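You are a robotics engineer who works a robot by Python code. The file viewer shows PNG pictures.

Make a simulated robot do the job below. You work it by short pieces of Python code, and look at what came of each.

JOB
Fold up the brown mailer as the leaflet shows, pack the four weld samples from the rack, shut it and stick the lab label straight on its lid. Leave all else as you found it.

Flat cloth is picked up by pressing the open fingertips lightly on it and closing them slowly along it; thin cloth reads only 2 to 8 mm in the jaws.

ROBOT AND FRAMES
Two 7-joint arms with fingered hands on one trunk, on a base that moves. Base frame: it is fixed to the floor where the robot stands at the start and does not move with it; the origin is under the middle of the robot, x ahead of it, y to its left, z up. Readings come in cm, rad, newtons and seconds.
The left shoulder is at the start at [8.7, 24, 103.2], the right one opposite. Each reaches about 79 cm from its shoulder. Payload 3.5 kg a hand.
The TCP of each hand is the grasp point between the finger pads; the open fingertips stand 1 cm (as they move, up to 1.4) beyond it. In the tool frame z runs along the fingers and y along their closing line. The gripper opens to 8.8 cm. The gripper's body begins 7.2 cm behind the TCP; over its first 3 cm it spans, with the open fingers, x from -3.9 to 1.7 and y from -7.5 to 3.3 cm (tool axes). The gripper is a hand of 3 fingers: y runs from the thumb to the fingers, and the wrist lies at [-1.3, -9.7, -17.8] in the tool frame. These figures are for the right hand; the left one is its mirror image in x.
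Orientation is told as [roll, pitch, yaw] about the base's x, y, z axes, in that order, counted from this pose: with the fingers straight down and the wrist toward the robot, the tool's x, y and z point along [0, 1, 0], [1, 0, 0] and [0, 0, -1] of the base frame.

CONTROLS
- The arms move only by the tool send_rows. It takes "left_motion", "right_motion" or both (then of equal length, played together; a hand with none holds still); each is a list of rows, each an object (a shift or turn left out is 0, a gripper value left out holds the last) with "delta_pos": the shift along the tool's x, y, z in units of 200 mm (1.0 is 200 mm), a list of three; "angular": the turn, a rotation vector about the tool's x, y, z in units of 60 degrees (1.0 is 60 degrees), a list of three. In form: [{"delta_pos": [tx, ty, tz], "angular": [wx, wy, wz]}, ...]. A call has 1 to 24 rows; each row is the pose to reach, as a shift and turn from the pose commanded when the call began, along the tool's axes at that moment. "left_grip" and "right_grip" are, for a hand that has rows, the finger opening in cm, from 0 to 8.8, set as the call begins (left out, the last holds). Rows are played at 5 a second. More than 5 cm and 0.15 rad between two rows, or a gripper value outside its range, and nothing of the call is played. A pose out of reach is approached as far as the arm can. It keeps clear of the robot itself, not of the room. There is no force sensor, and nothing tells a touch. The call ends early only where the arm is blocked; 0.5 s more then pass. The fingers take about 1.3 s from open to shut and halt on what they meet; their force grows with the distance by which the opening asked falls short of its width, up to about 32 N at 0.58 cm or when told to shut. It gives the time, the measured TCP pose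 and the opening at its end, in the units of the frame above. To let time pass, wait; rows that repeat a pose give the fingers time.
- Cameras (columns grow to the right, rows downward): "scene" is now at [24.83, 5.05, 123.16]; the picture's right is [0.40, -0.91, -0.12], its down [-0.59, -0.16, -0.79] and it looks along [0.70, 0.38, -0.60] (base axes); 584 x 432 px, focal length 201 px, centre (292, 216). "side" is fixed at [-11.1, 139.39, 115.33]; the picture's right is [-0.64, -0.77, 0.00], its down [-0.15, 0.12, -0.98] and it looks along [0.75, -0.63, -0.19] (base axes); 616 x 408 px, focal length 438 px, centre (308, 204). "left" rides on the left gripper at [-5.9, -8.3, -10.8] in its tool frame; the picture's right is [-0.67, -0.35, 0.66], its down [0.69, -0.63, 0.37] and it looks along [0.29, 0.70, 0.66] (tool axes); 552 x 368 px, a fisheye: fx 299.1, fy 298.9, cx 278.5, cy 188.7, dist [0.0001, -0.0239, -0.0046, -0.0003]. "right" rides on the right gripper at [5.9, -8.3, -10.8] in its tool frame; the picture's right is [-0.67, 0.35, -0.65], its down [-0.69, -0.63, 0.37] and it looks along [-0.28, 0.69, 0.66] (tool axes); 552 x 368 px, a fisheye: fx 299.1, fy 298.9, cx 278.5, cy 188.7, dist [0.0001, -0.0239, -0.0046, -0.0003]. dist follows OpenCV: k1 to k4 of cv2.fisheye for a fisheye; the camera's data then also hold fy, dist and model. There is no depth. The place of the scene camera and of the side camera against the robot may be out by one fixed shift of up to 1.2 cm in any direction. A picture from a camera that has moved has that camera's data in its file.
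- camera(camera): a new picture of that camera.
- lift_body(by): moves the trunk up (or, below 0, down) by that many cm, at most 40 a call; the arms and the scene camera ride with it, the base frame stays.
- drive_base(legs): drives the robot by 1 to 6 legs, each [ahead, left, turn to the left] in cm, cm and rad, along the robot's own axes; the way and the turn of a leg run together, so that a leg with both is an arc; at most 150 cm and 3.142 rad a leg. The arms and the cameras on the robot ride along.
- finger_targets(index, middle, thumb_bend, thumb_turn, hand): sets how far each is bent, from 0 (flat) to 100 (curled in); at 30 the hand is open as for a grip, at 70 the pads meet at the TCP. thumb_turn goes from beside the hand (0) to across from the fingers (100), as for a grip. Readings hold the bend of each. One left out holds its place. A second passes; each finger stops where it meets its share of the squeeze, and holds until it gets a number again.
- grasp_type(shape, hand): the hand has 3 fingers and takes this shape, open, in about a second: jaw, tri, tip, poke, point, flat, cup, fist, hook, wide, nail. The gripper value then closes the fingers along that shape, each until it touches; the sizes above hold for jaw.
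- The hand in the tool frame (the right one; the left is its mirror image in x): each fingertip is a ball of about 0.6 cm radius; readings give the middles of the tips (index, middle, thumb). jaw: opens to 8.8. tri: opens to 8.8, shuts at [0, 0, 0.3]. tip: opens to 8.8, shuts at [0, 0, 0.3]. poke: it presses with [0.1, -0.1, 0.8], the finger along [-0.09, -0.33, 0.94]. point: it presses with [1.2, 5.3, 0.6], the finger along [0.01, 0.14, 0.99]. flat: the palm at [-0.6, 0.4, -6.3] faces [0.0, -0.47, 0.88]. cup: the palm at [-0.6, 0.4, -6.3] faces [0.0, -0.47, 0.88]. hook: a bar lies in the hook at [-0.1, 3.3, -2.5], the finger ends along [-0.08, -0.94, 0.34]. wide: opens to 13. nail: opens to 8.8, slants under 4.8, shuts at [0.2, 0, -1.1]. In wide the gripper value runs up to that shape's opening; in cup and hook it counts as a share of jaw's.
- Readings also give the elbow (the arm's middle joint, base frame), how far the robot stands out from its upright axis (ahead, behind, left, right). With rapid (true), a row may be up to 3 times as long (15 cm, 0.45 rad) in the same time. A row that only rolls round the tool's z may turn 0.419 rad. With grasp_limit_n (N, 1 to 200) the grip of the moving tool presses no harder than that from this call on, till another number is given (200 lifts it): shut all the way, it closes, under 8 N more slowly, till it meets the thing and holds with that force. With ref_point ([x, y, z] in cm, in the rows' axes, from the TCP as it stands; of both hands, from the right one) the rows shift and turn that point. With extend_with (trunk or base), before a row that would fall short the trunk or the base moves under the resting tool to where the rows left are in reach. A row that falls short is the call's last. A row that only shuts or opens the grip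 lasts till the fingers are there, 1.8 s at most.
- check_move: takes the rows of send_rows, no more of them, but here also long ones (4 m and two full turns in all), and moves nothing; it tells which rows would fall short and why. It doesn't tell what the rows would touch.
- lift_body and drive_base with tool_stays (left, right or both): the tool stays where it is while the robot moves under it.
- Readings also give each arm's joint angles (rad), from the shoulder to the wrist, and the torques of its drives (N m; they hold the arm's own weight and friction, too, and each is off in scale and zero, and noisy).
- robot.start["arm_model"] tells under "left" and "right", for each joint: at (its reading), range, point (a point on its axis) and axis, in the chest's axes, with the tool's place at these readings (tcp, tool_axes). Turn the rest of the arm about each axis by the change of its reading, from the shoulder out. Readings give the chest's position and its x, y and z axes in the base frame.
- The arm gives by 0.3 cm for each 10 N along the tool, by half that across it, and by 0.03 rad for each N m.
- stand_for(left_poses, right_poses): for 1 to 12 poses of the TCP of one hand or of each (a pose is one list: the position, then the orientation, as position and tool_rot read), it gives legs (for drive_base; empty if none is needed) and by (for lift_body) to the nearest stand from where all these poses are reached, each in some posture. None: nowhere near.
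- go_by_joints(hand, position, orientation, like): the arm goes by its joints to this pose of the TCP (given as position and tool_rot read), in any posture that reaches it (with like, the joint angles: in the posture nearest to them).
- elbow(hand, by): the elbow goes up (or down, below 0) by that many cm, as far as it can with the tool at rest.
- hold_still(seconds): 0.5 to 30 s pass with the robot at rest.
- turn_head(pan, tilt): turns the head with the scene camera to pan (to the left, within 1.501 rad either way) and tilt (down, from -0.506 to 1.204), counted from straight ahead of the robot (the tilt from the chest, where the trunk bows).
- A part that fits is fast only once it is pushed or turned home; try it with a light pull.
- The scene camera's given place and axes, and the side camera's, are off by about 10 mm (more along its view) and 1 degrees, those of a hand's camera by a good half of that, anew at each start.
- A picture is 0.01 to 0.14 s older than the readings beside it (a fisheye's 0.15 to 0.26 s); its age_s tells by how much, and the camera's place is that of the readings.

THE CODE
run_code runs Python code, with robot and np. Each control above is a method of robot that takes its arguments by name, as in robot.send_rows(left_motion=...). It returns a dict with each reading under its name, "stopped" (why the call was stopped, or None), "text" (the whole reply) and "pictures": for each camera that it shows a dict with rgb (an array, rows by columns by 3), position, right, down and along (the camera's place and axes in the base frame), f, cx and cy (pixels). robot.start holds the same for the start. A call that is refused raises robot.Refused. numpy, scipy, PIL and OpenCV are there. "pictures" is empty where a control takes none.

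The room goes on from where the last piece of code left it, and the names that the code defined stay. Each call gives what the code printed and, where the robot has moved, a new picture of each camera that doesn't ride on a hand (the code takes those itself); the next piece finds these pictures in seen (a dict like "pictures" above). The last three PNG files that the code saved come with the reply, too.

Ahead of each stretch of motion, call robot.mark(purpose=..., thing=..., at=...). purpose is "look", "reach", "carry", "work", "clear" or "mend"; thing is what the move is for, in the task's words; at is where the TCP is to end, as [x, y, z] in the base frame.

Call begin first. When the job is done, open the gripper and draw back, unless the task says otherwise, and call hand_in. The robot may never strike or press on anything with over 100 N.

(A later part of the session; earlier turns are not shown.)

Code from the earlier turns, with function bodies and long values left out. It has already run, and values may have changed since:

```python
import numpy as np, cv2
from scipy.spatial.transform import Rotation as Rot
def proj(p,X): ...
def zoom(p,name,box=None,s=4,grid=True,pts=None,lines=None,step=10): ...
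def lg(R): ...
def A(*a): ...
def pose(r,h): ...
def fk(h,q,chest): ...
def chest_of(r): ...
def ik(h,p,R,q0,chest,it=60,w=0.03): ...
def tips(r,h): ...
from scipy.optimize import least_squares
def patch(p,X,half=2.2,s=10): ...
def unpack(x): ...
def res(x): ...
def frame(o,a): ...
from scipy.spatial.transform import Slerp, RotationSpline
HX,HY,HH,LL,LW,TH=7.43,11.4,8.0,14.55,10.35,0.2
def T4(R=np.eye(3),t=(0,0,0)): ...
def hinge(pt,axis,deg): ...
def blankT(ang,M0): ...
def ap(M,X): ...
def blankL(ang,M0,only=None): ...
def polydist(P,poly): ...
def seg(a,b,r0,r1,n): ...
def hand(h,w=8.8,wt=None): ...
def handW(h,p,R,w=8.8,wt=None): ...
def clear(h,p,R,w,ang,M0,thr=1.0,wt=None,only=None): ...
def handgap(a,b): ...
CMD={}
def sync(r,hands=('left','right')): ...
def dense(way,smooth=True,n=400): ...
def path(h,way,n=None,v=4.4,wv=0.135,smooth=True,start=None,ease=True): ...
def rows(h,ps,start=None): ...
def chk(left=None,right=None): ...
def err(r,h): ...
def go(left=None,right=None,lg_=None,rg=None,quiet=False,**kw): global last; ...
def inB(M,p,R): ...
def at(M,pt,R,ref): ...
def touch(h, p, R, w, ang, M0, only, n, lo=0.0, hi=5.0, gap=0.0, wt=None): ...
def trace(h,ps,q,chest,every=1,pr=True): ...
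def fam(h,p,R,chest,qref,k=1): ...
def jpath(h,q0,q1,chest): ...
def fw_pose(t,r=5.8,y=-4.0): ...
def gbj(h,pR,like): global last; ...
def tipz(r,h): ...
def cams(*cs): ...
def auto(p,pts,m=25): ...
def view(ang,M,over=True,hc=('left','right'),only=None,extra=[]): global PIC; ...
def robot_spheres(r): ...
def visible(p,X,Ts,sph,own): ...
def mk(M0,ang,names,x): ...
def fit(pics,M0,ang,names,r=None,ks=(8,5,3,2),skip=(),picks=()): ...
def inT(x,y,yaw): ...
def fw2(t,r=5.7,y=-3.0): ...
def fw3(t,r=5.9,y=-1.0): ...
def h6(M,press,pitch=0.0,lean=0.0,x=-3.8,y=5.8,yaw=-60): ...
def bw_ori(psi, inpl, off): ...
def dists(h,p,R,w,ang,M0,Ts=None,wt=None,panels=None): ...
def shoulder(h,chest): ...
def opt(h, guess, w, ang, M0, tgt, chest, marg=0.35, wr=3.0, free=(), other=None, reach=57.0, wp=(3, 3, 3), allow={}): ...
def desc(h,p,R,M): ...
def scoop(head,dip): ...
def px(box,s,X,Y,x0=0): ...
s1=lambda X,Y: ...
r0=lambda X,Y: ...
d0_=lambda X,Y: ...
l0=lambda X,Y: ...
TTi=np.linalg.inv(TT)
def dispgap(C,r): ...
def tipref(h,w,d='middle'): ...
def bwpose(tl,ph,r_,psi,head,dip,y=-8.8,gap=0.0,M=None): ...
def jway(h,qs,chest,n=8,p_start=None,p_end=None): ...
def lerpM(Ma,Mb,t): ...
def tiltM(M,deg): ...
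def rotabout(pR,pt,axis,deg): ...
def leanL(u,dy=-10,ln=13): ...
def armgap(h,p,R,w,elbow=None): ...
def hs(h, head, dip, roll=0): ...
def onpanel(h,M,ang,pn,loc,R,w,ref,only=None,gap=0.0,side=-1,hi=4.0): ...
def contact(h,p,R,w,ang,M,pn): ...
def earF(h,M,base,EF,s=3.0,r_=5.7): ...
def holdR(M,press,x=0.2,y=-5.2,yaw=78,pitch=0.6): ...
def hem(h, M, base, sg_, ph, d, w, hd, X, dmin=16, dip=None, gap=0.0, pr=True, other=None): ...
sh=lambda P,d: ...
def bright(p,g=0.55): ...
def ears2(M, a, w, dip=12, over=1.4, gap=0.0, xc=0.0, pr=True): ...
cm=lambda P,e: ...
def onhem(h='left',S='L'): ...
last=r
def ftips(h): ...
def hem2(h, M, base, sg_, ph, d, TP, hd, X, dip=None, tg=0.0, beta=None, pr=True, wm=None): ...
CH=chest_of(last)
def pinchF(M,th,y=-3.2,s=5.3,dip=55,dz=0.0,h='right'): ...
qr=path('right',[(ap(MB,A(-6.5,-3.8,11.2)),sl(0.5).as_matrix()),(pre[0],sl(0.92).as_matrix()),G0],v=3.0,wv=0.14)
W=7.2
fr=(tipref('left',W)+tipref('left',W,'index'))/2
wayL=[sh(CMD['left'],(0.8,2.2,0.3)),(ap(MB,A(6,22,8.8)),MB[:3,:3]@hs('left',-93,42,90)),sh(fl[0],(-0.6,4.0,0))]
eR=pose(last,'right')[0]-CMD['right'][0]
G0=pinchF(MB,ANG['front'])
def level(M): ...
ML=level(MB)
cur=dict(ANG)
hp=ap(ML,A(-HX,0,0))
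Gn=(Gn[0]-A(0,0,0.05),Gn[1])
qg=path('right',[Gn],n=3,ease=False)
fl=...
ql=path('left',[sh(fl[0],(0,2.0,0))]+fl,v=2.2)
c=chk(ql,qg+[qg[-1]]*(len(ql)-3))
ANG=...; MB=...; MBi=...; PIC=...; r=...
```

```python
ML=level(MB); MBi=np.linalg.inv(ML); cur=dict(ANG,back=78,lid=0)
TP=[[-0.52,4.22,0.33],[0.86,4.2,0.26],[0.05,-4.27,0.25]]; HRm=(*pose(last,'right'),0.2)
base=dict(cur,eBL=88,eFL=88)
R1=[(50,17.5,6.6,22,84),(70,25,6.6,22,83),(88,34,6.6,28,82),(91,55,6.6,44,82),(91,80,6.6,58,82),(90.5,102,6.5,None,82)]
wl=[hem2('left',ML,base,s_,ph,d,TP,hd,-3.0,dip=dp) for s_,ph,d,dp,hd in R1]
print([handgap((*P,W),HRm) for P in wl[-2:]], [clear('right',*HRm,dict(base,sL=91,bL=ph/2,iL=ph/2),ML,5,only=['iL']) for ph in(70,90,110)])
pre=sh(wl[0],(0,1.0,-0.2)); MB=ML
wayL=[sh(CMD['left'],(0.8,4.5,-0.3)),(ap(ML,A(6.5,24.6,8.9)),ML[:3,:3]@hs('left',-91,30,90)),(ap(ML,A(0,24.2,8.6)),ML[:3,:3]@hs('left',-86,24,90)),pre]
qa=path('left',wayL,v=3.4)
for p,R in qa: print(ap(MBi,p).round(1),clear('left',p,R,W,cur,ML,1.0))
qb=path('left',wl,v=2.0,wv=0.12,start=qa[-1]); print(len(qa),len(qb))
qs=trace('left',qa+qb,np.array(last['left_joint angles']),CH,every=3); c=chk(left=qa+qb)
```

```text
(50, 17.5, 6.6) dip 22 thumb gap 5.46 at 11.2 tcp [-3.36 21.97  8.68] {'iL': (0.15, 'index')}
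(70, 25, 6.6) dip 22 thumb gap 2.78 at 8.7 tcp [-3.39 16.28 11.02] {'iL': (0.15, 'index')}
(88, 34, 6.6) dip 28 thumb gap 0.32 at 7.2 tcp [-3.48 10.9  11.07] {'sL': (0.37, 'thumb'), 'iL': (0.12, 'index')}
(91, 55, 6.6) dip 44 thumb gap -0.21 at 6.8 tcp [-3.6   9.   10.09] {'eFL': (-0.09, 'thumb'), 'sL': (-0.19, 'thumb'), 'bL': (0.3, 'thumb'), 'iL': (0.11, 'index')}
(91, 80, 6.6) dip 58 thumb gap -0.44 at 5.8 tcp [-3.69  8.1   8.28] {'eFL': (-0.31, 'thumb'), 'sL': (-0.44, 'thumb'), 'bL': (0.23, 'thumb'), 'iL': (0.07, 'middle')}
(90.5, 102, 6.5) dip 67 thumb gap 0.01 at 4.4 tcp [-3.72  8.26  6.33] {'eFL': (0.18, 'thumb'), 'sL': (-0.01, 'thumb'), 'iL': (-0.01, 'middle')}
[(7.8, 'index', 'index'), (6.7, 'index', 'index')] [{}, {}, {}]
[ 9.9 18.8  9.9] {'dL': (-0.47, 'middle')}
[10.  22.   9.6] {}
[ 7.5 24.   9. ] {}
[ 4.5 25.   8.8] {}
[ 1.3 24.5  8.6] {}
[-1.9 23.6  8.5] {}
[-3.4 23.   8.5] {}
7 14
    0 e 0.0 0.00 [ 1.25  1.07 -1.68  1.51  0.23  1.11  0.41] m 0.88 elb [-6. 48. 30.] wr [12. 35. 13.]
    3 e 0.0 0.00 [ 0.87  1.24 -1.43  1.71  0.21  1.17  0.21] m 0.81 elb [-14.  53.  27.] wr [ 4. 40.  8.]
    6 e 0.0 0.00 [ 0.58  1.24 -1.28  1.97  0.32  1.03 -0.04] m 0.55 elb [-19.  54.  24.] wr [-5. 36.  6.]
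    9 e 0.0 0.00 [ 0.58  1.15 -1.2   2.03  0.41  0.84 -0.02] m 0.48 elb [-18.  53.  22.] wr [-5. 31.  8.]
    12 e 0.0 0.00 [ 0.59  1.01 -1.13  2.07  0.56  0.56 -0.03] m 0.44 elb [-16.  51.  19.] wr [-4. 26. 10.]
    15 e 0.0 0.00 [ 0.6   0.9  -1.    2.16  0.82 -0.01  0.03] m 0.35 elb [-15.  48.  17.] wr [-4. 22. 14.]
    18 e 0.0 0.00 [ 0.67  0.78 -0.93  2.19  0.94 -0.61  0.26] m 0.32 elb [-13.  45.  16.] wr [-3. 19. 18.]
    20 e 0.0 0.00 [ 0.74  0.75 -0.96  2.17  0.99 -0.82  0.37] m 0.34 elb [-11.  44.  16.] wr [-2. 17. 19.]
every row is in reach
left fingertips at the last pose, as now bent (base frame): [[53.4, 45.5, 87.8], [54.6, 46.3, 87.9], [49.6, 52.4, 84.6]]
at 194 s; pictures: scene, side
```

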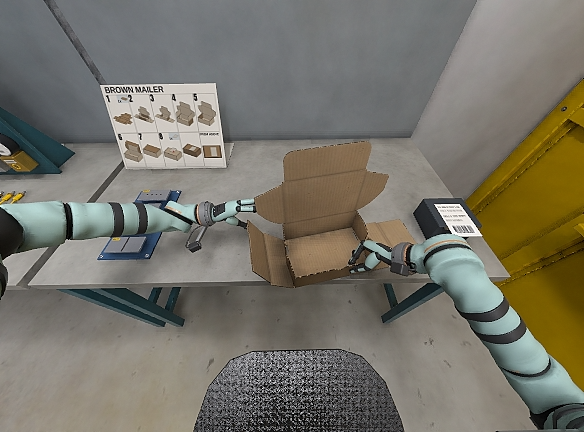

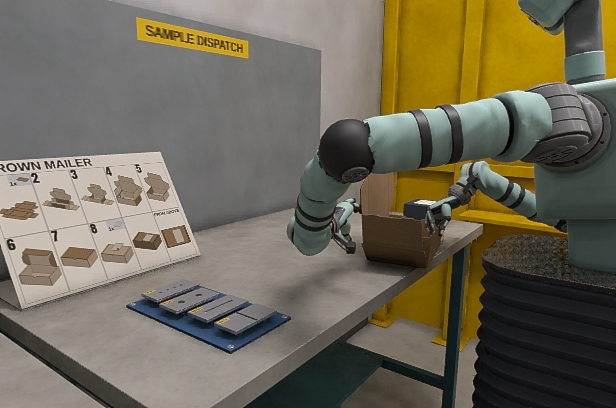

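```python
R1=[(50,17.5,6.8,22,84),(70,25,6.75,22,83),(87,34,6.7,28,82),(90,55,6.6,None,82),(90,80,6.5,None,82)]
wl=[hem2('left',ML,base,s_,ph,d,TP,hd,-3.0,dip=dp,tg=0.2) for s_,ph,d,dp,hd in R1]
qb=path('left',wl,v=2.0,wv=0.12,start=qa[-1])
robot.mark(purpose='reach',thing='left inner wall of the brown mailer',at=[float(x) for x in qa[-1][0]])
r=go(left=qa)
robot.mark(purpose='work',thing='left side wall and inner wall of the brown mailer',at=[float(x) for x in qb[-1][0]])
r=go(left=qb); print(r['left_bend'],err(r,'right'),r['right_bend'])
PIC=cams('scene','side','left','right')
MB,ANG=fit(PIC,ML,dict(base,sL=91,bL=39,iL=39,eBL=90,eFL=90),['x','y','yaw','rol','front','back','sL','iL','eBL','eFL'],ks=(6,4,3,2))
MBi=np.linalg.inv(MB); onhem()
ln=blankL(ANG,MB,['sL','bL','iL','eBL','eFL','front','back'])
zoom(bright(PIC['right']),'a.png',(20,0,300,220),4.5,lines=ln); zoom(bright(PIC['left']),'c.png',(160,60,500,368),3.4,lines=ln)
```

```text
(50, 17.5, 6.8) dip 22 thumb gap 5.40 at 11.4 tcp [-3.36 22.04  8.87] {'iL': (0.15, 'index')}
(70, 25, 6.75) dip 22 thumb gap 2.72 at 8.8 tcp [-3.39 16.27 11.16] {'iL': (0.15, 'index')}
(87, 34, 6.7) dip 28 thumb gap 0.39 at 7.4 tcp [-3.48 11.1  11.2 ] {'iL': (0.12, 'index')}
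(90, 55, 6.6) dip 47 thumb gap 0.20 at 7.3 tcp [-3.62  9.37 10.35] {'sL': (0.22, 'thumb'), 'iL': (0.12, 'index')}
(90, 80, 6.5) dip 65 thumb gap 0.21 at 6.8 tcp [-3.72  8.58  8.83] {'sL': (0.19, 'thumb'), 'iL': (0.08, 'middle')}
left t 195.7 err [0.08 0.06 0.15] [0.25 0.12 0.05] w 7.47 q [0.857, 1.267, -1.634, 1.984, 0.489, 1.155, -0.264] tips [[-0.54, 4.21, 0.38], [0.83, 4.18, 0.24], [0.05, -4.27, 0.29]]
left t 198.8 err [0.01 0.07 0.14] [-0.11 -0.07 -0.12] w 7.32 q [1.669, 0.908, -1.962, 2.243, 2.559, 0.531, -1.337] tips [[-0.5, 4.25, 0.25], [0.86, 4.31, 0.36], [0.05, -4.27, 0.29]]
[38.0, 36.0, 36.0, 98.0] (array([-0.1 ,  0.09,  0.28]), array([ 0.32, -0.38, -0.31])) [71.0, 71.0, 68.0, 100.0]
in T [ 7.28 -5.65  0.1 ] rpy [-0.33  0.   11.32] {'front': 87.9, 'back': 73.0, 'eBR': 85.7, 'eFR': 92.7, 'eBL': 81.7, 'eFL': 92.5, 'lid': 0.0, 'sL': 90.8, 'bL': 39.0, 'iL': 37.6} med 0.46
tips on inner [[-3.6, 6.66, -0.65], [-2.24, 6.56, -0.6]] thumb on outer [-4.12  6.94 -0.91]
at 199 s; pictures: scene, side, a.png, c.png
```

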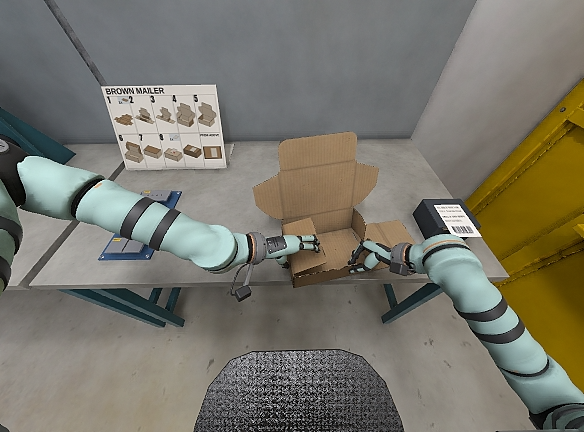

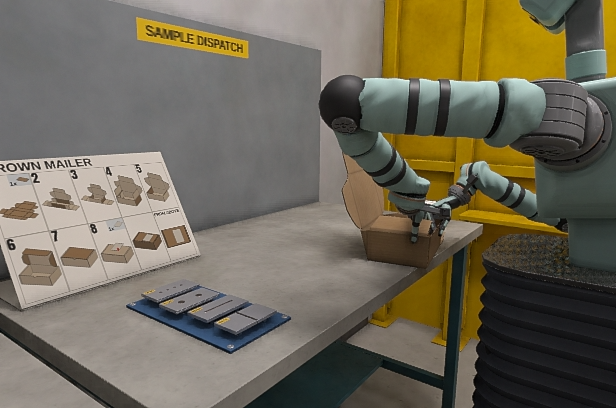

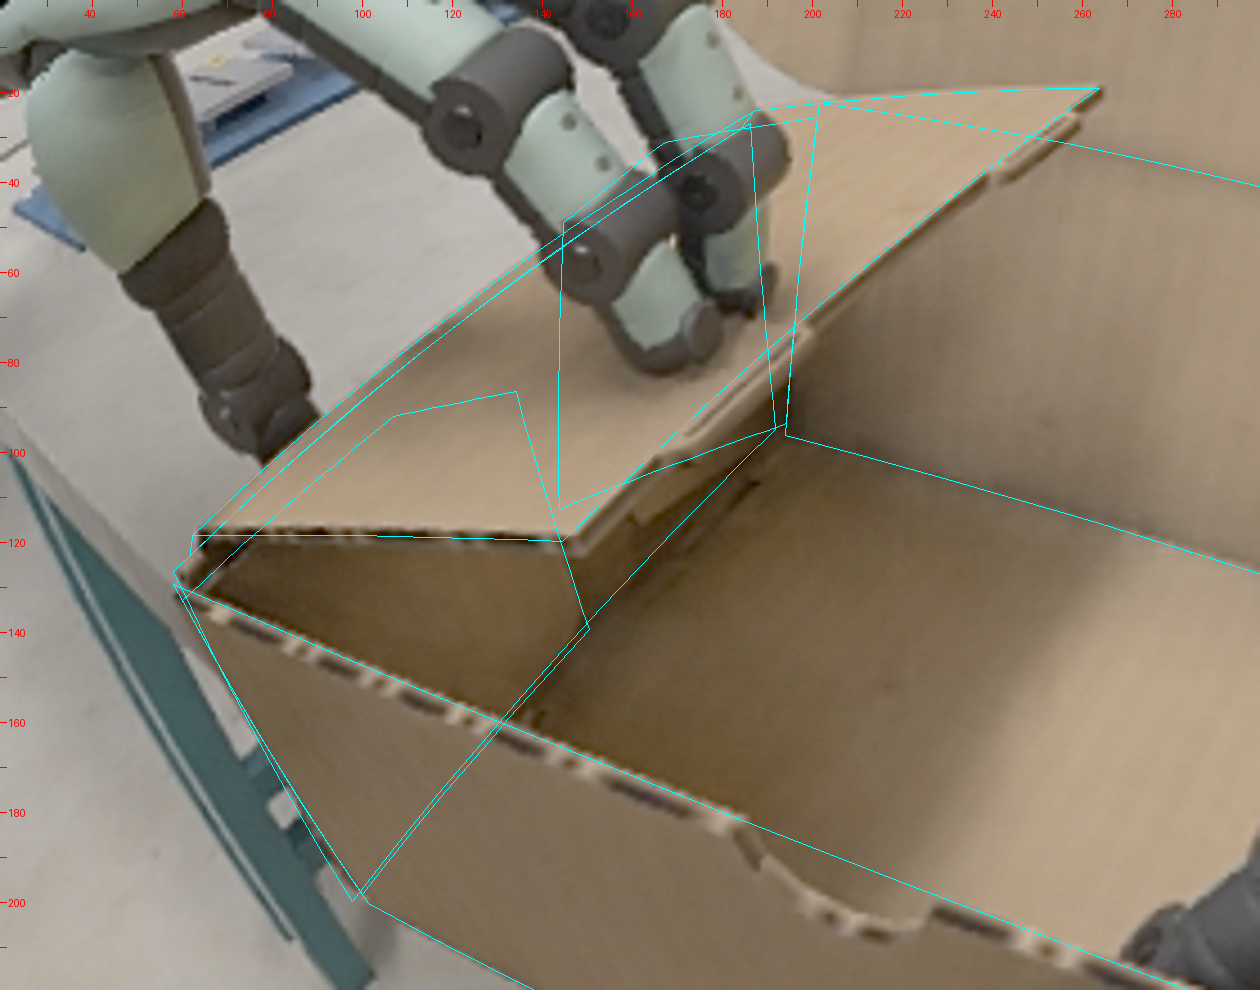

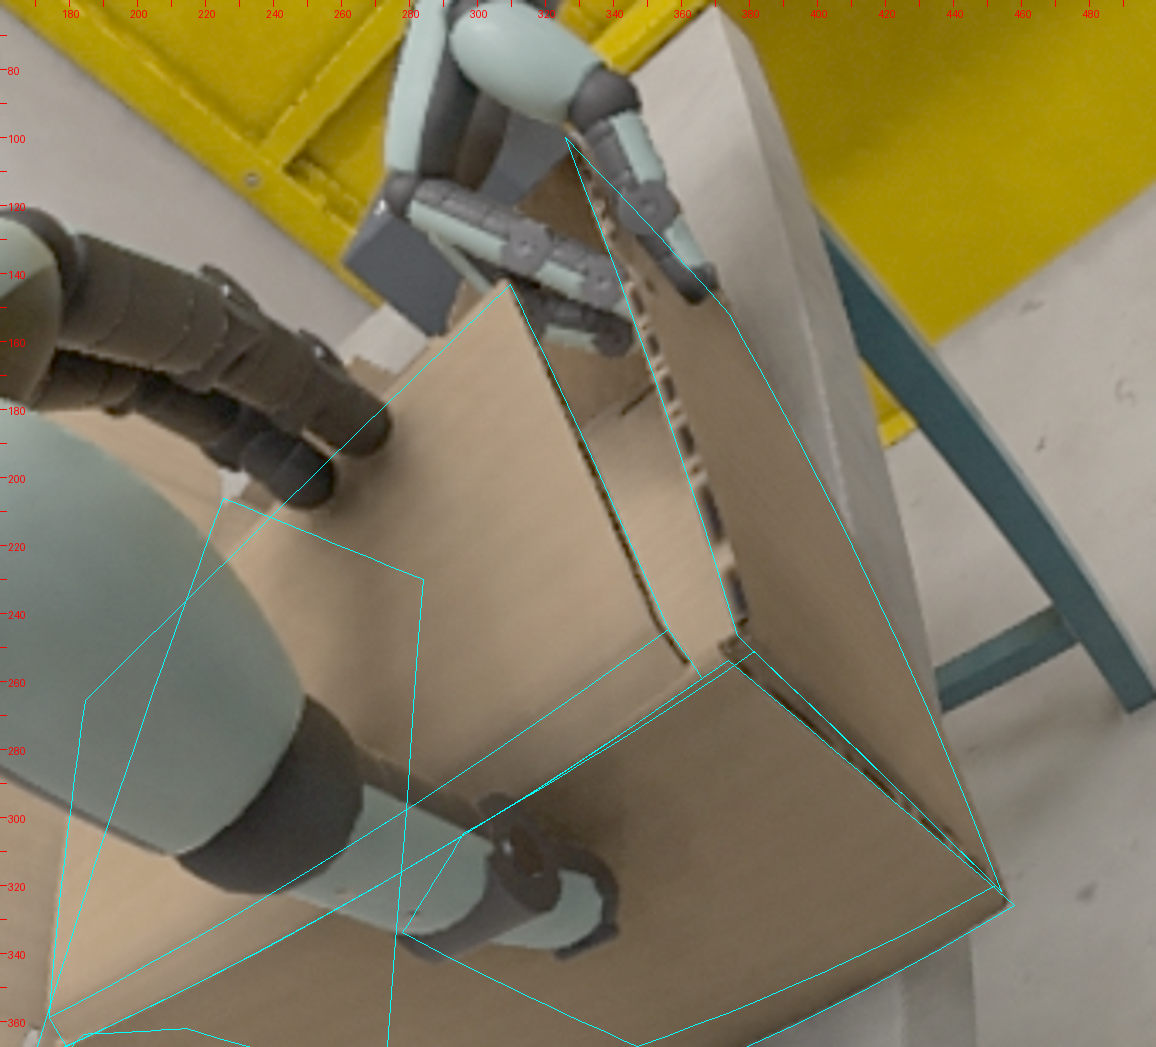

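```python
MB2,A2=fit(PIC,MB,dict(ANG,eBL=96),['back','eBL'],ks=(4,3,2))
zoom(bright(PIC['right'],0.4),'a.png',(120,60,230,150),10,lines=blankL(A2,MB2,['eBL','eFL']))
CH=chest_of(last); q=np.array(last['left_joint angles']); p,R=CMD['left']
def selfmotion(h,q,p,R,chest,sgn,n=14,step=0.12):
    out=[]
    for i in range(n):
        pp,RR,pts,ax=fk(h,q,chest); J=np.vstack([np.cross(ax,pp-pts).T/20,ax.T]); v=np.linalg.svd(J)[2][-1]
        e0=pts[3][2]; e1=fk(h,q+0.01*v,chest)[2][3][2]
        if i==0: v=v*np.sign(e1-e0)*sgn
        else: v=v*np.sign(v@vp)
        vp=v; q=q+v*step/np.abs(v[:4]).max()*1.0 if np.abs(v[:4]).max()>0.3 else q+v*0.4
        q,ep,er,pts=ik(h,p,R,q,chest,it=10,w=0); out.append(q); print(q.round(2),ap(TTi,pts[3]).round(0))
    return out
print(q,ap(TTi,last['left_elbow'])); qq=selfmotion('left',q,p,R,CH,-1)
fin=at(ML,A(-3.2,11.08,3.8),hs('left',-84,88,90),A(0,0,0.3))
c=chk(left=path('left',[hem2('left',ML,base,90,102,6.5,TP,82,-3.0,pr=False),fin]))
```

```text
in T [ 7.28 -5.65  0.1 ] rpy [-0.33  0.   11.32] {'front': 87.9, 'back': 73.0, 'eBR': 85.7, 'eFR': 92.7, 'eBL': 81.7, 'eFL': 92.5, 'lid': 0.0, 'sL': 90.8, 'bL': 39.0, 'iL': 37.6} med 0.43
[ 1.67  0.91 -1.96  2.24  2.56  0.53 -1.34] [-0.9  41.14 38.01]
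[ 1.56  0.94 -1.84  2.23  2.73  0.48 -1.54] [-2. 42. 36.]
[ 1.5   0.95 -1.78  2.23  2.83  0.47 -1.67] [-2. 43. 34.]
[ 1.49  0.95 -1.78  2.23  2.83  0.46 -1.67] [-2. 43. 34.]
[ 1.49  0.95 -1.78  2.23  2.83  0.46 -1.67] [-2. 43. 34.]
[ 1.49  0.95 -1.78  2.23  2.83  0.46 -1.67] [-2. 43. 34.]
[ 1.49  0.95 -1.78  2.23  2.83  0.46 -1.67] [-2. 43. 34.]
[ 1.49  0.95 -1.78  2.23  2.83  0.46 -1.67] [-2. 43. 34.]
[ 1.49  0.95 -1.78  2.23  2.83  0.46 -1.67] [-2. 43. 34.]
[ 1.49  0.95 -1.78  2.23  2.83  0.46 -1.67] [-2. 43. 34.]
[ 1.49  0.95 -1.78  2.23  2.83  0.46 -1.67] [-2. 43. 34.]
[ 1.49  0.95 -1.78  2.23  2.83  0.46 -1.67] [-2. 43. 34.]
[ 1.49  0.95 -1.78  2.23  2.83  0.46 -1.67] [-2. 43. 34.]
[ 1.49  0.95 -1.78  2.23  2.83  0.46 -1.67] [-2. 43. 34.]
[ 1.49  0.95 -1.78  2.23  2.83  0.46 -1.67] [-2. 43. 34.]
every row is in reach
left fingertips at the last pose, as now bent (base frame): [[52.7, 48.0, 84.2], [53.9, 48.7, 84.2], [48.8, 55.6, 83.9]]
at 199 s; pictures: scene, side, a.png
```

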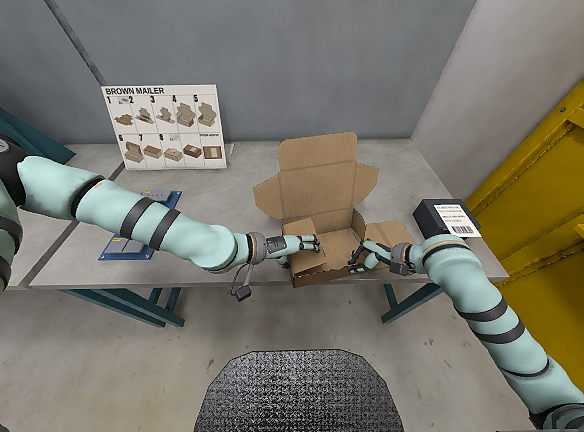

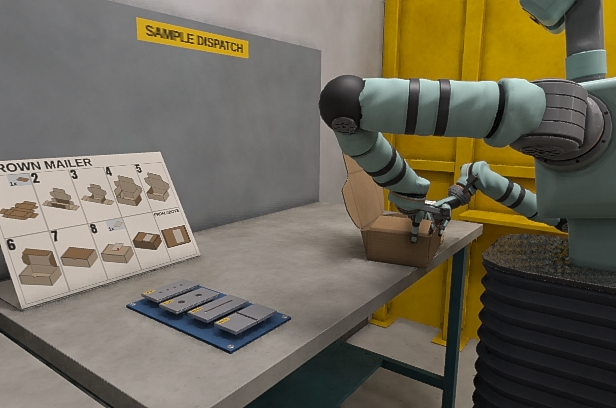

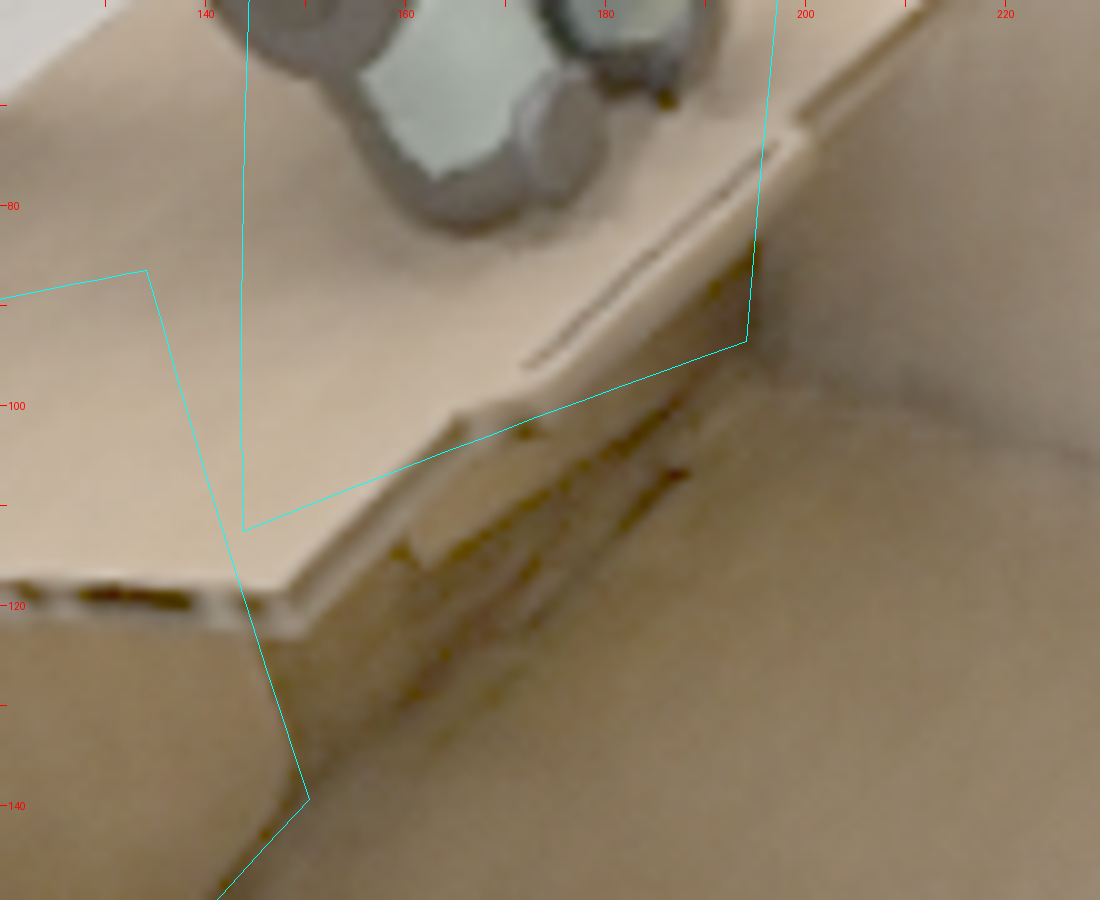

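```python
for e in (88,92,96,100): print(e,proj(PIC['right'],ap(blankT(dict(ANG,eBL=e),MB)['eBL'],[HX+.3,18.0,0])).round(1))
ML=level(MB); base=dict(ANG,eBL=90,eFL=90)
wl=[hem2('left',ML,base,90,ph,d,TP,82,-3.0,tg=tg) for ph,d,tg in[(88,6.5,0.15),(98,6.45,0.1)]]
qc=path('left',wl,n=4,ease=False)
r=go(left=qc); print(r['left_bend'],r['left_joint torques'],err(r,'right'),ap(TTi,r['left_elbow']))
PIC=cams('scene','side','left','right')
MB,ANG=fit(PIC,ML,dict(base,sL=90,bL=45,iL=50),['x','y','yaw','rol','front','back','sL','iL'],ks=(6,4,3,2))
MBi=np.linalg.inv(MB); onhem()
ln=blankL(ANG,MB,['sL','bL','iL','eBL','eFL','front','back'])
zoom(bright(PIC['right']),'a.png',(20,0,300,220),4.5,lines=ln); zoom(bright(PIC['left']),'c.png',(160,60,500,368),3.4,lines=ln)
```

```text
88 [[150.4 114.4]]
92 [[154.4 115.7]]
96 [[158.8 116.8]]
100 [[163.5 117.8]]
(90, 88, 6.5) dip 68 thumb gap 0.15 at 6.3 tcp [-3.73  8.42  8.11] {'sL': (0.13, 'thumb'), 'bL': (0.39, 'thumb'), 'iL': (0.05, 'middle')}
(90, 98, 6.45) dip 68 thumb gap 0.11 at 5.1 tcp [-3.73  8.37  6.93] {'sL': (0.09, 'thumb'), 'iL': (0.01, 'middle')}
left t 199.9 err [0.05 0.1  0.22] [-0.2  -0.    0.07] w 7.23 q [1.724, 0.836, -2.04, 2.206, 2.555, 0.555, -1.286] tips [[-0.5, 4.25, 0.25], [0.98, 4.05, 0.26], [0.05, -4.27, 0.29]]
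[37.0, 38.0, 36.0, 98.0] [8.1, 1.35, 1.88, 1.58, 0.06, -0.06, 0.1] (array([-0.1 ,  0.1 ,  0.28]), array([ 0.32, -0.38, -0.31])) [-0.06 38.99 38.75]
in T [ 7.34 -5.62  0.1 ] rpy [-0.47  0.   11.16] {'front': 88.2, 'back': 73.3, 'eBR': 85.7, 'eFR': 92.7, 'eBL': 90.0, 'eFL': 90.0, 'lid': 0.0, 'sL': 88.8, 'bL': 45.0, 'iL': 51.0} med 0.61
tips on inner [[-3.65, 6.8, -0.66], [-2.21, 6.42, -0.55]] thumb on outer [-4.24  5.39 -0.67]
at 200 s; pictures: scene, side, a.png, c.png
```

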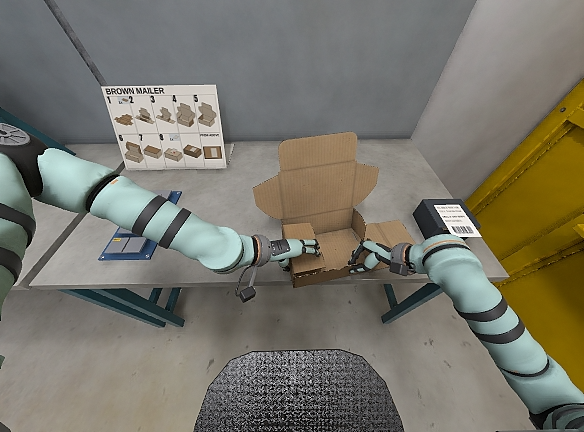

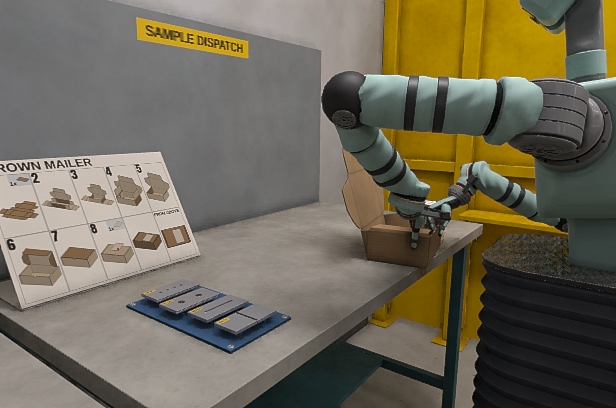

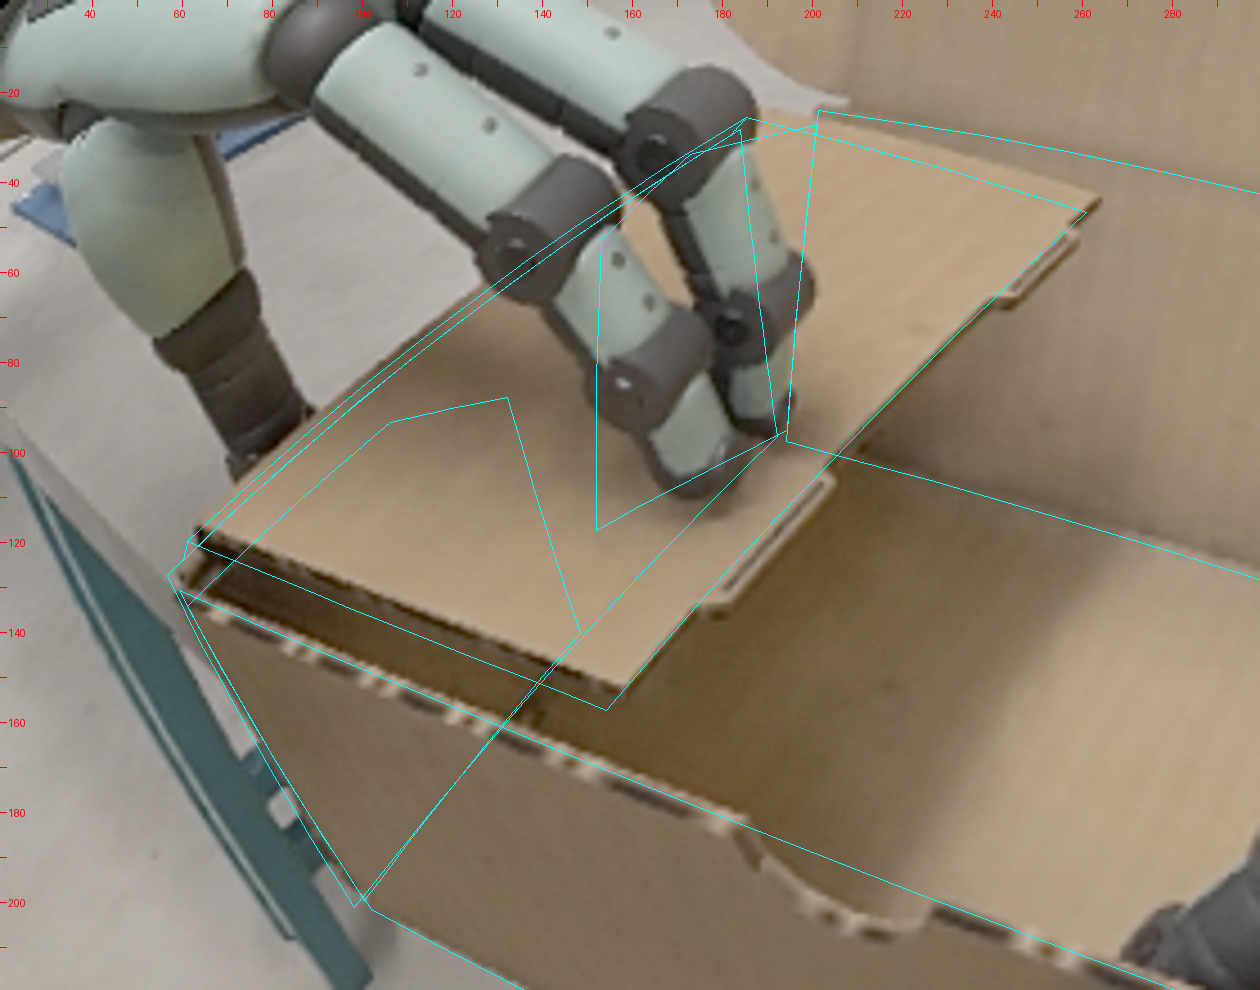

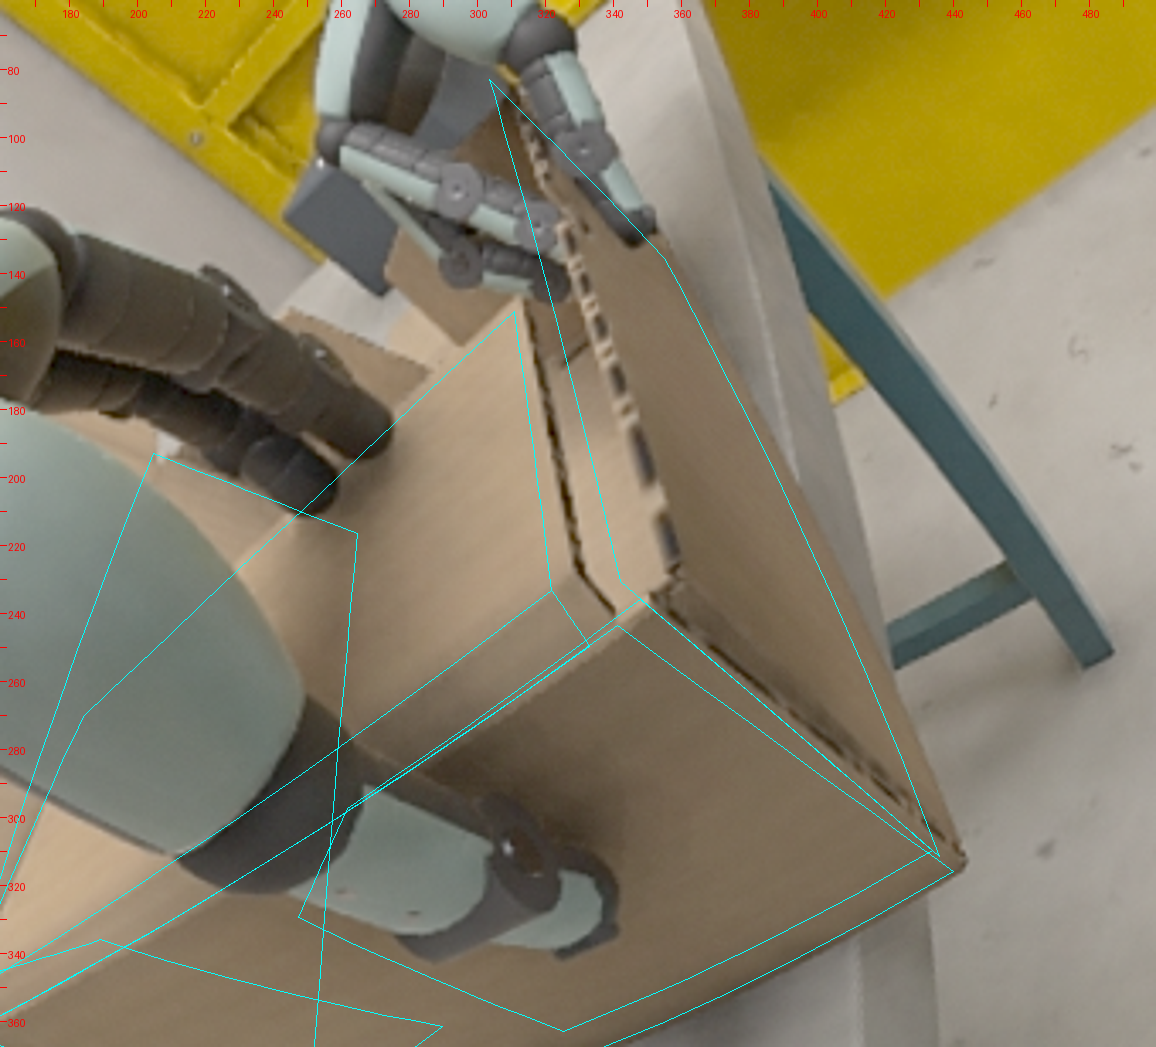

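```python
PIC=cams('scene','side','left','right')
MB,ANG=fit(PIC,level(MB),dict(ANG,bL=32,iL=62,eBL=98),['x','y','yaw','front','back','sL','iL','eFR','eBR'],ks=(6,4,3,2)); MBi=np.linalg.inv(MB)
base=dict(ANG,front=80)
Eg=ears2(MB,base,8.8,over=1.8,gap=0.45)
G=CMD['right']; sl=Slerp([0,1],Rot.from_matrix([G[1],Eg[1]]))
way=[(G[0]+MB[:3,:3]@A(-0.5,-1.0,3.0),G[1]),(ap(MB,A(-5.5,-6.0,11.0)),sl(0.3).as_matrix()),(ap(MB,A(-2,-8.6,11.4)),sl(0.7).as_matrix()),(Eg[0]+A(0,0,0.9),sl(0.97).as_matrix()),Eg]
qr=[G,G]+path('right',way,v=3.0,wv=0.14)
for i,(p,R) in enumerate(qr): print(ap(MBi,p).round(1),clear('right',p,R,min(8.8,1.3*(i+1)),base,MB,0.9),'disp %.1f'%armgap('right',p,R,8.8))
c=chk(right=qr)
if 'every row is in reach' in c['text']:
    robot.mark(purpose='reach',thing='right ears of the brown mailer (to hold front and back walls upright)',at=[float(x) for x in qr[-1][0]])
    r=go(right=qr,rg=8.8)
    PIC=cams('scene','side','left','right')
    MB,ANG=fit(PIC,MB,base,['x','y','yaw','front','back','sL','iL','eFR','eBR'],ks=(8,6,4,3,2)); MBi=np.linalg.inv(MB); onhem()
    view(ANG,MB)
```

```text
in T [ 7.32 -5.55  0.1 ] rpy [ 0.    0.   11.36] {'front': 88.5, 'back': 73.2, 'eBR': 84.0, 'eFR': 83.5, 'eBL': 98.0, 'eFL': 90.0, 'lid': 0.0, 'sL': 90.5, 'bL': 32.0, 'iL': 63.0} med 0.57
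z 9.46 roll 8.5 ('thumb', array([-16.1, -15.7])) ('middle', array([ 16. , -16.1])) {'eFR': (0.45, 'thumb'), 'eBR': (0.45, 'middle')}
[-7.2 -3.5  5.1] {'front': (-0.45, 'thumb')} disp 17.7
[-7.2 -3.5  5.1] {'front': (-0.03, 'thumb')} disp 17.7
[-7.5 -4.   6.5] {'front': (0.55, 'thumb')} disp 17.8
[-7.5 -4.8  9.3] {} disp 17.9
[-6.  -5.7 10.8] {} disp 16.1
[-4.7 -6.6 11.2] {} disp 13.8
[-3.1 -7.9 11.4] {} disp 10.5
[-1.5 -8.9 11.4] {} disp 7.0
[-0.1 -9.7 10.7] {} disp 3.2
[ 0.  -9.7  9.5] {'eFR': (0.45, 'thumb'), 'eBR': (0.45, 'middle')} disp 1.8
every row is in reach
right fingertips at the last pose, as now bent (base frame): [[62.1, 34.9, 90.1], [62.8, 34.8, 88.7], [61.5, 34.4, 89.5]]
right t 207.8 err [-0.27 -0.02 -0.04] [ 0.07 -0.16 -0.28] w 8.16 q [0.175, 0.426, 0.148, 1.733, 2.206, -1.388, 0.433] tips [[0.44, 4.77, 0.31], [-1.0, 5.01, 0.36], [-0.02, -5.03, 0.12]]
in T [ 7.35 -5.6   0.1 ] rpy [ 0.    0.   11.41] {'front': 84.1, 'back': 73.6, 'eBR': 84.6, 'eFR': 88.8, 'eBL': 98.0, 'eFL': 90.0, 'lid': 0.0, 'sL': 90.3, 'bL': 32.0, 'iL': 64.6} med 0.52
tips on inner [[-3.68, 6.78, -0.72], [-2.33, 6.57, -0.58]] thumb on outer [-4.23  5.22 -0.7 ]
at 211 s; pictures: scene, side, a.png, b.png, c.png
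```

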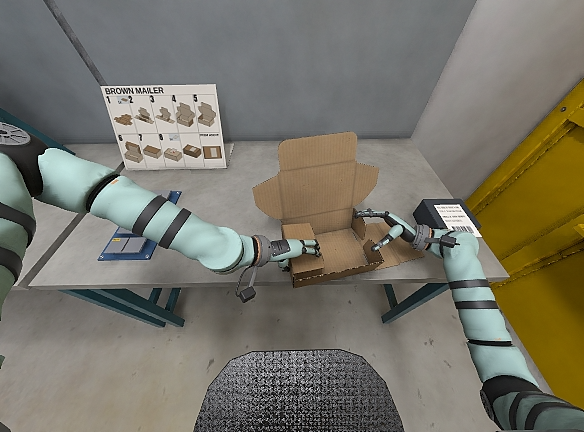

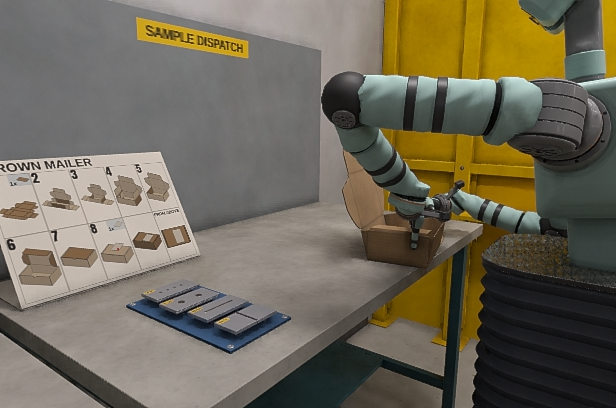

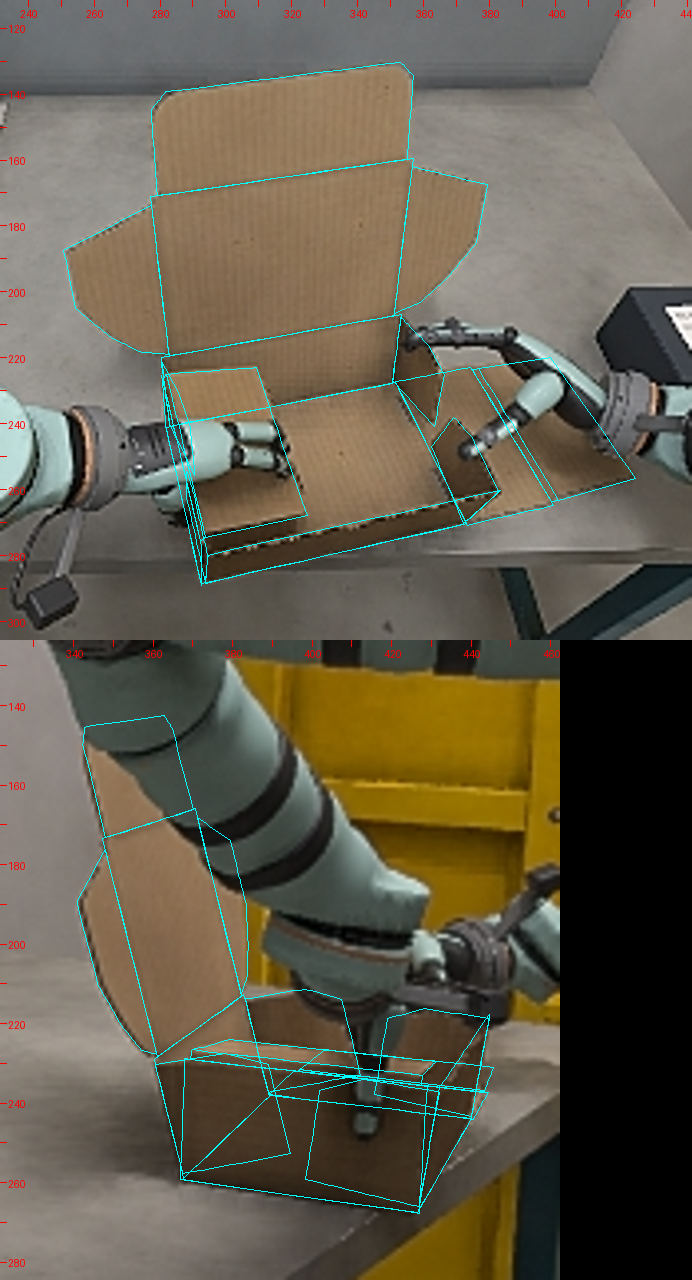

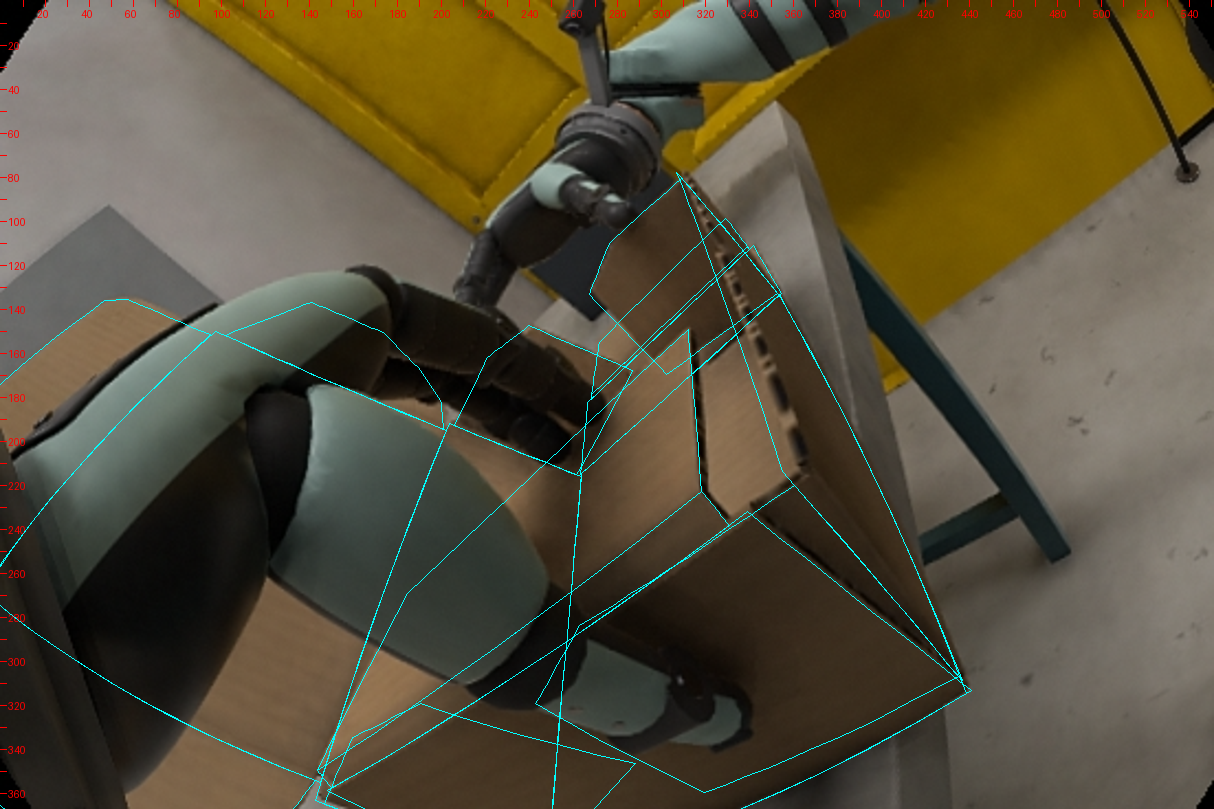

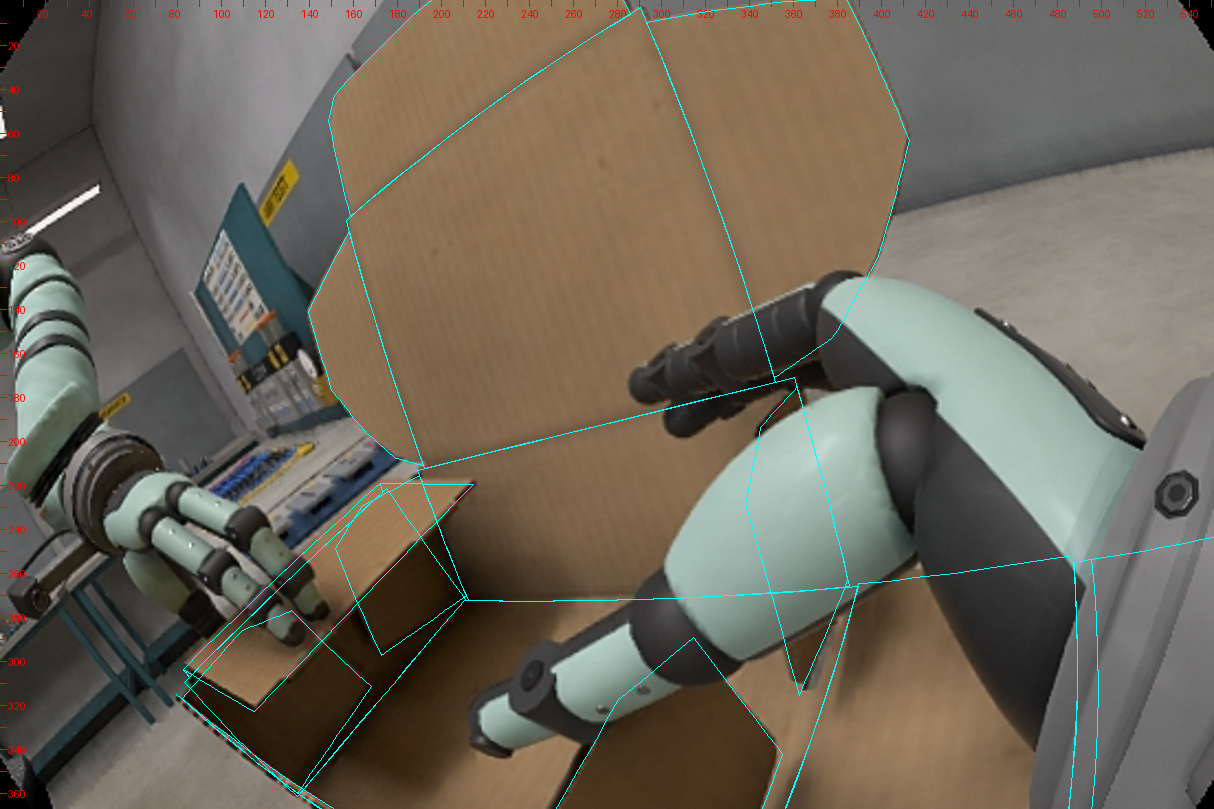

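```python
src='''
def ears2(M,a,w,dip=19,over=1.8,gap=0.0,xc=0.0,hd=85,pr=True):
    def ps(x): return at(M,A(xc,-11.2+over,x[0]),hs('right',hd,dip,x[1]),A(0,0,0.3))
    def rs(x):
        D,C,r,N=dists('right',*ps(x),w,a,M,panels=['eFR','eBR']); return [D['eFR'].min()-gap,D['eBR'].min()-gap]
    x=least_squares(rs,[9.6,8.]).x; P=ps(x)
    if pr:
        C,r,N=handW('right',*P,w); Cb=ap(np.linalg.inv(M),C); o=[]
        for dg,pn in(('thumb','eFR'),('middle','eBR')):
            L=ap(np.linalg.inv(blankT(a,M)[pn]),C[N==dg]); i=np.argsort(np.abs(L[:,2]))[0]; o.append((dg,'s %.1f r %.1f'%(abs(L[i,0])-HX,-L[i,1]-11.05),'tip past %.1f'%L[-1,2]))
        print('z %.2f roll %.1f'%tuple(x),o,clear('right',*P,w,a,M,1.5),'disp %.1f'%armgap('right',*P,w))
    return P
'''
open('h14.py','w').write(src); exec(src)
cur=dict(ANG,front=83,back=73.5)
Ea=ears2(MB,cur,8.8,xc=0.1,gap=-0.05)
for w,xc in((6.0,-0.5),(5.5,-0.5)): Eb=ears2(MB,dict(cur,front=87.5,back=87),w,xc=xc)
eR=pose(last,'right')[0]-CMD['right'][0]
qr=path('right',[cm(Ea,eR*0.7)],n=3,ease=False)
print([(clear('right',p,R,8.8,cur,MB,0.9),round(armgap('right',p,R,8.8),1)) for p,R in qr])
```

```text
z 8.62 roll 10.1 [('thumb', 's 8.2 r 4.0', 'tip past 1.7'), ('middle', 's 8.1 r 5.0', 'tip past 1.6')] {'eFR': (-0.05, 'thumb'), 'eBR': (-0.05, 'middle')} disp 3.8
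z 8.21 roll 8.9 [('thumb', 's 8.3 r 3.6', 'tip past 1.7'), ('middle', 's 8.3 r 4.6', 'tip past 1.7')] {'eFR': (0.0, 'thumb'), 'eBR': (-0.0, 'middle')} disp 4.2
z 8.19 roll 9.0 [('thumb', 's 8.3 r 3.8', 'tip past 1.7'), ('middle', 's 8.2 r 4.7', 'tip past 1.7')] {'eFR': (0.0, 'thumb'), 'eBR': (0.0, 'middle')} disp 4.2
[({'eFR': (0.32, 'thumb'), 'eBR': (0.3, 'middle')}, np.float64(2.4)), ({'eFR': (0.13, 'thumb'), 'eBR': (0.14, 'middle')}, np.float64(3.1)), ({'eFR': (-0.04, 'thumb'), 'eBR': (-0.08, 'middle')}, np.float64(3.7))]
at 211 s; pictures: none, as the robot has not moved
```

```python
robot.mark(purpose='work',thing='front and back walls of the brown mailer (draw them upright by the ears)',at=[float(x) for x in Ea[0]])
r=go(right=qr); print(ap(MBi,tips(r,'right')))
PIC=cams('scene','side','left','right')
MB,ANG=fit(PIC,MB,cur,['x','y','yaw','front','back','sL','iL','eFR','eBR'],ks=(4,3,2)); MBi=np.linalg.inv(MB)
print(clear('right',*pose(r,'right'),8.8,ANG,MB,1.0))
Eb=ears2(MB,dict(ANG,front=87.5,back=87),4.6,xc=-0.5)
zoom(bright(PIC['right']),'a.png',(180,120,460,368),4,lines=blankL(ANG,MB,['eBR','eFR'])); zoom(bright(PIC['left']),'b.png',(190,50,380,200),6,lines=blankL(ANG,MB,['eBR','eFR','front']))
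```

```text
right t 212.6 err [-0.29 -0.03  0.08] [ 0.27  0.04 -0.1 ] w 8.16 q [0.143, 0.403, 0.168, 1.817, 2.035, -1.332, 0.433] tips [[0.44, 4.77, 0.31], [-1.0, 5.01, 0.36], [0.01, -5.02, 0.1]]
[[ 4.64 -9.37  9.94]
 [ 5.1  -9.8   8.62]
 [-4.96 -9.4   7.97]]
in T [ 7.31 -5.57  0.1 ] rpy [ 0.    0.   11.54] {'front': 82.1, 'back': 73.7, 'eBR': 84.6, 'eFR': 88.9, 'eBL': 98.0, 'eFL': 90.0, 'lid': 0.0, 'sL': 90.3, 'bL': 32.0, 'iL': 64.9} med 0.51
{'eFR': (-0.0, 'thumb'), 'eBR': (0.05, 'middle')}
z 8.14 roll 8.8 [('thumb', 's 8.3 r 4.1', 'tip past 1.8'), ('middle', 's 8.1 r 5.1', 'tip past 1.8')] {'eFR': (-0.0, 'thumb'), 'eBR': (0.0, 'middle')} disp 4.2
at 214 s; pictures: scene, side, a.png, b.png
```

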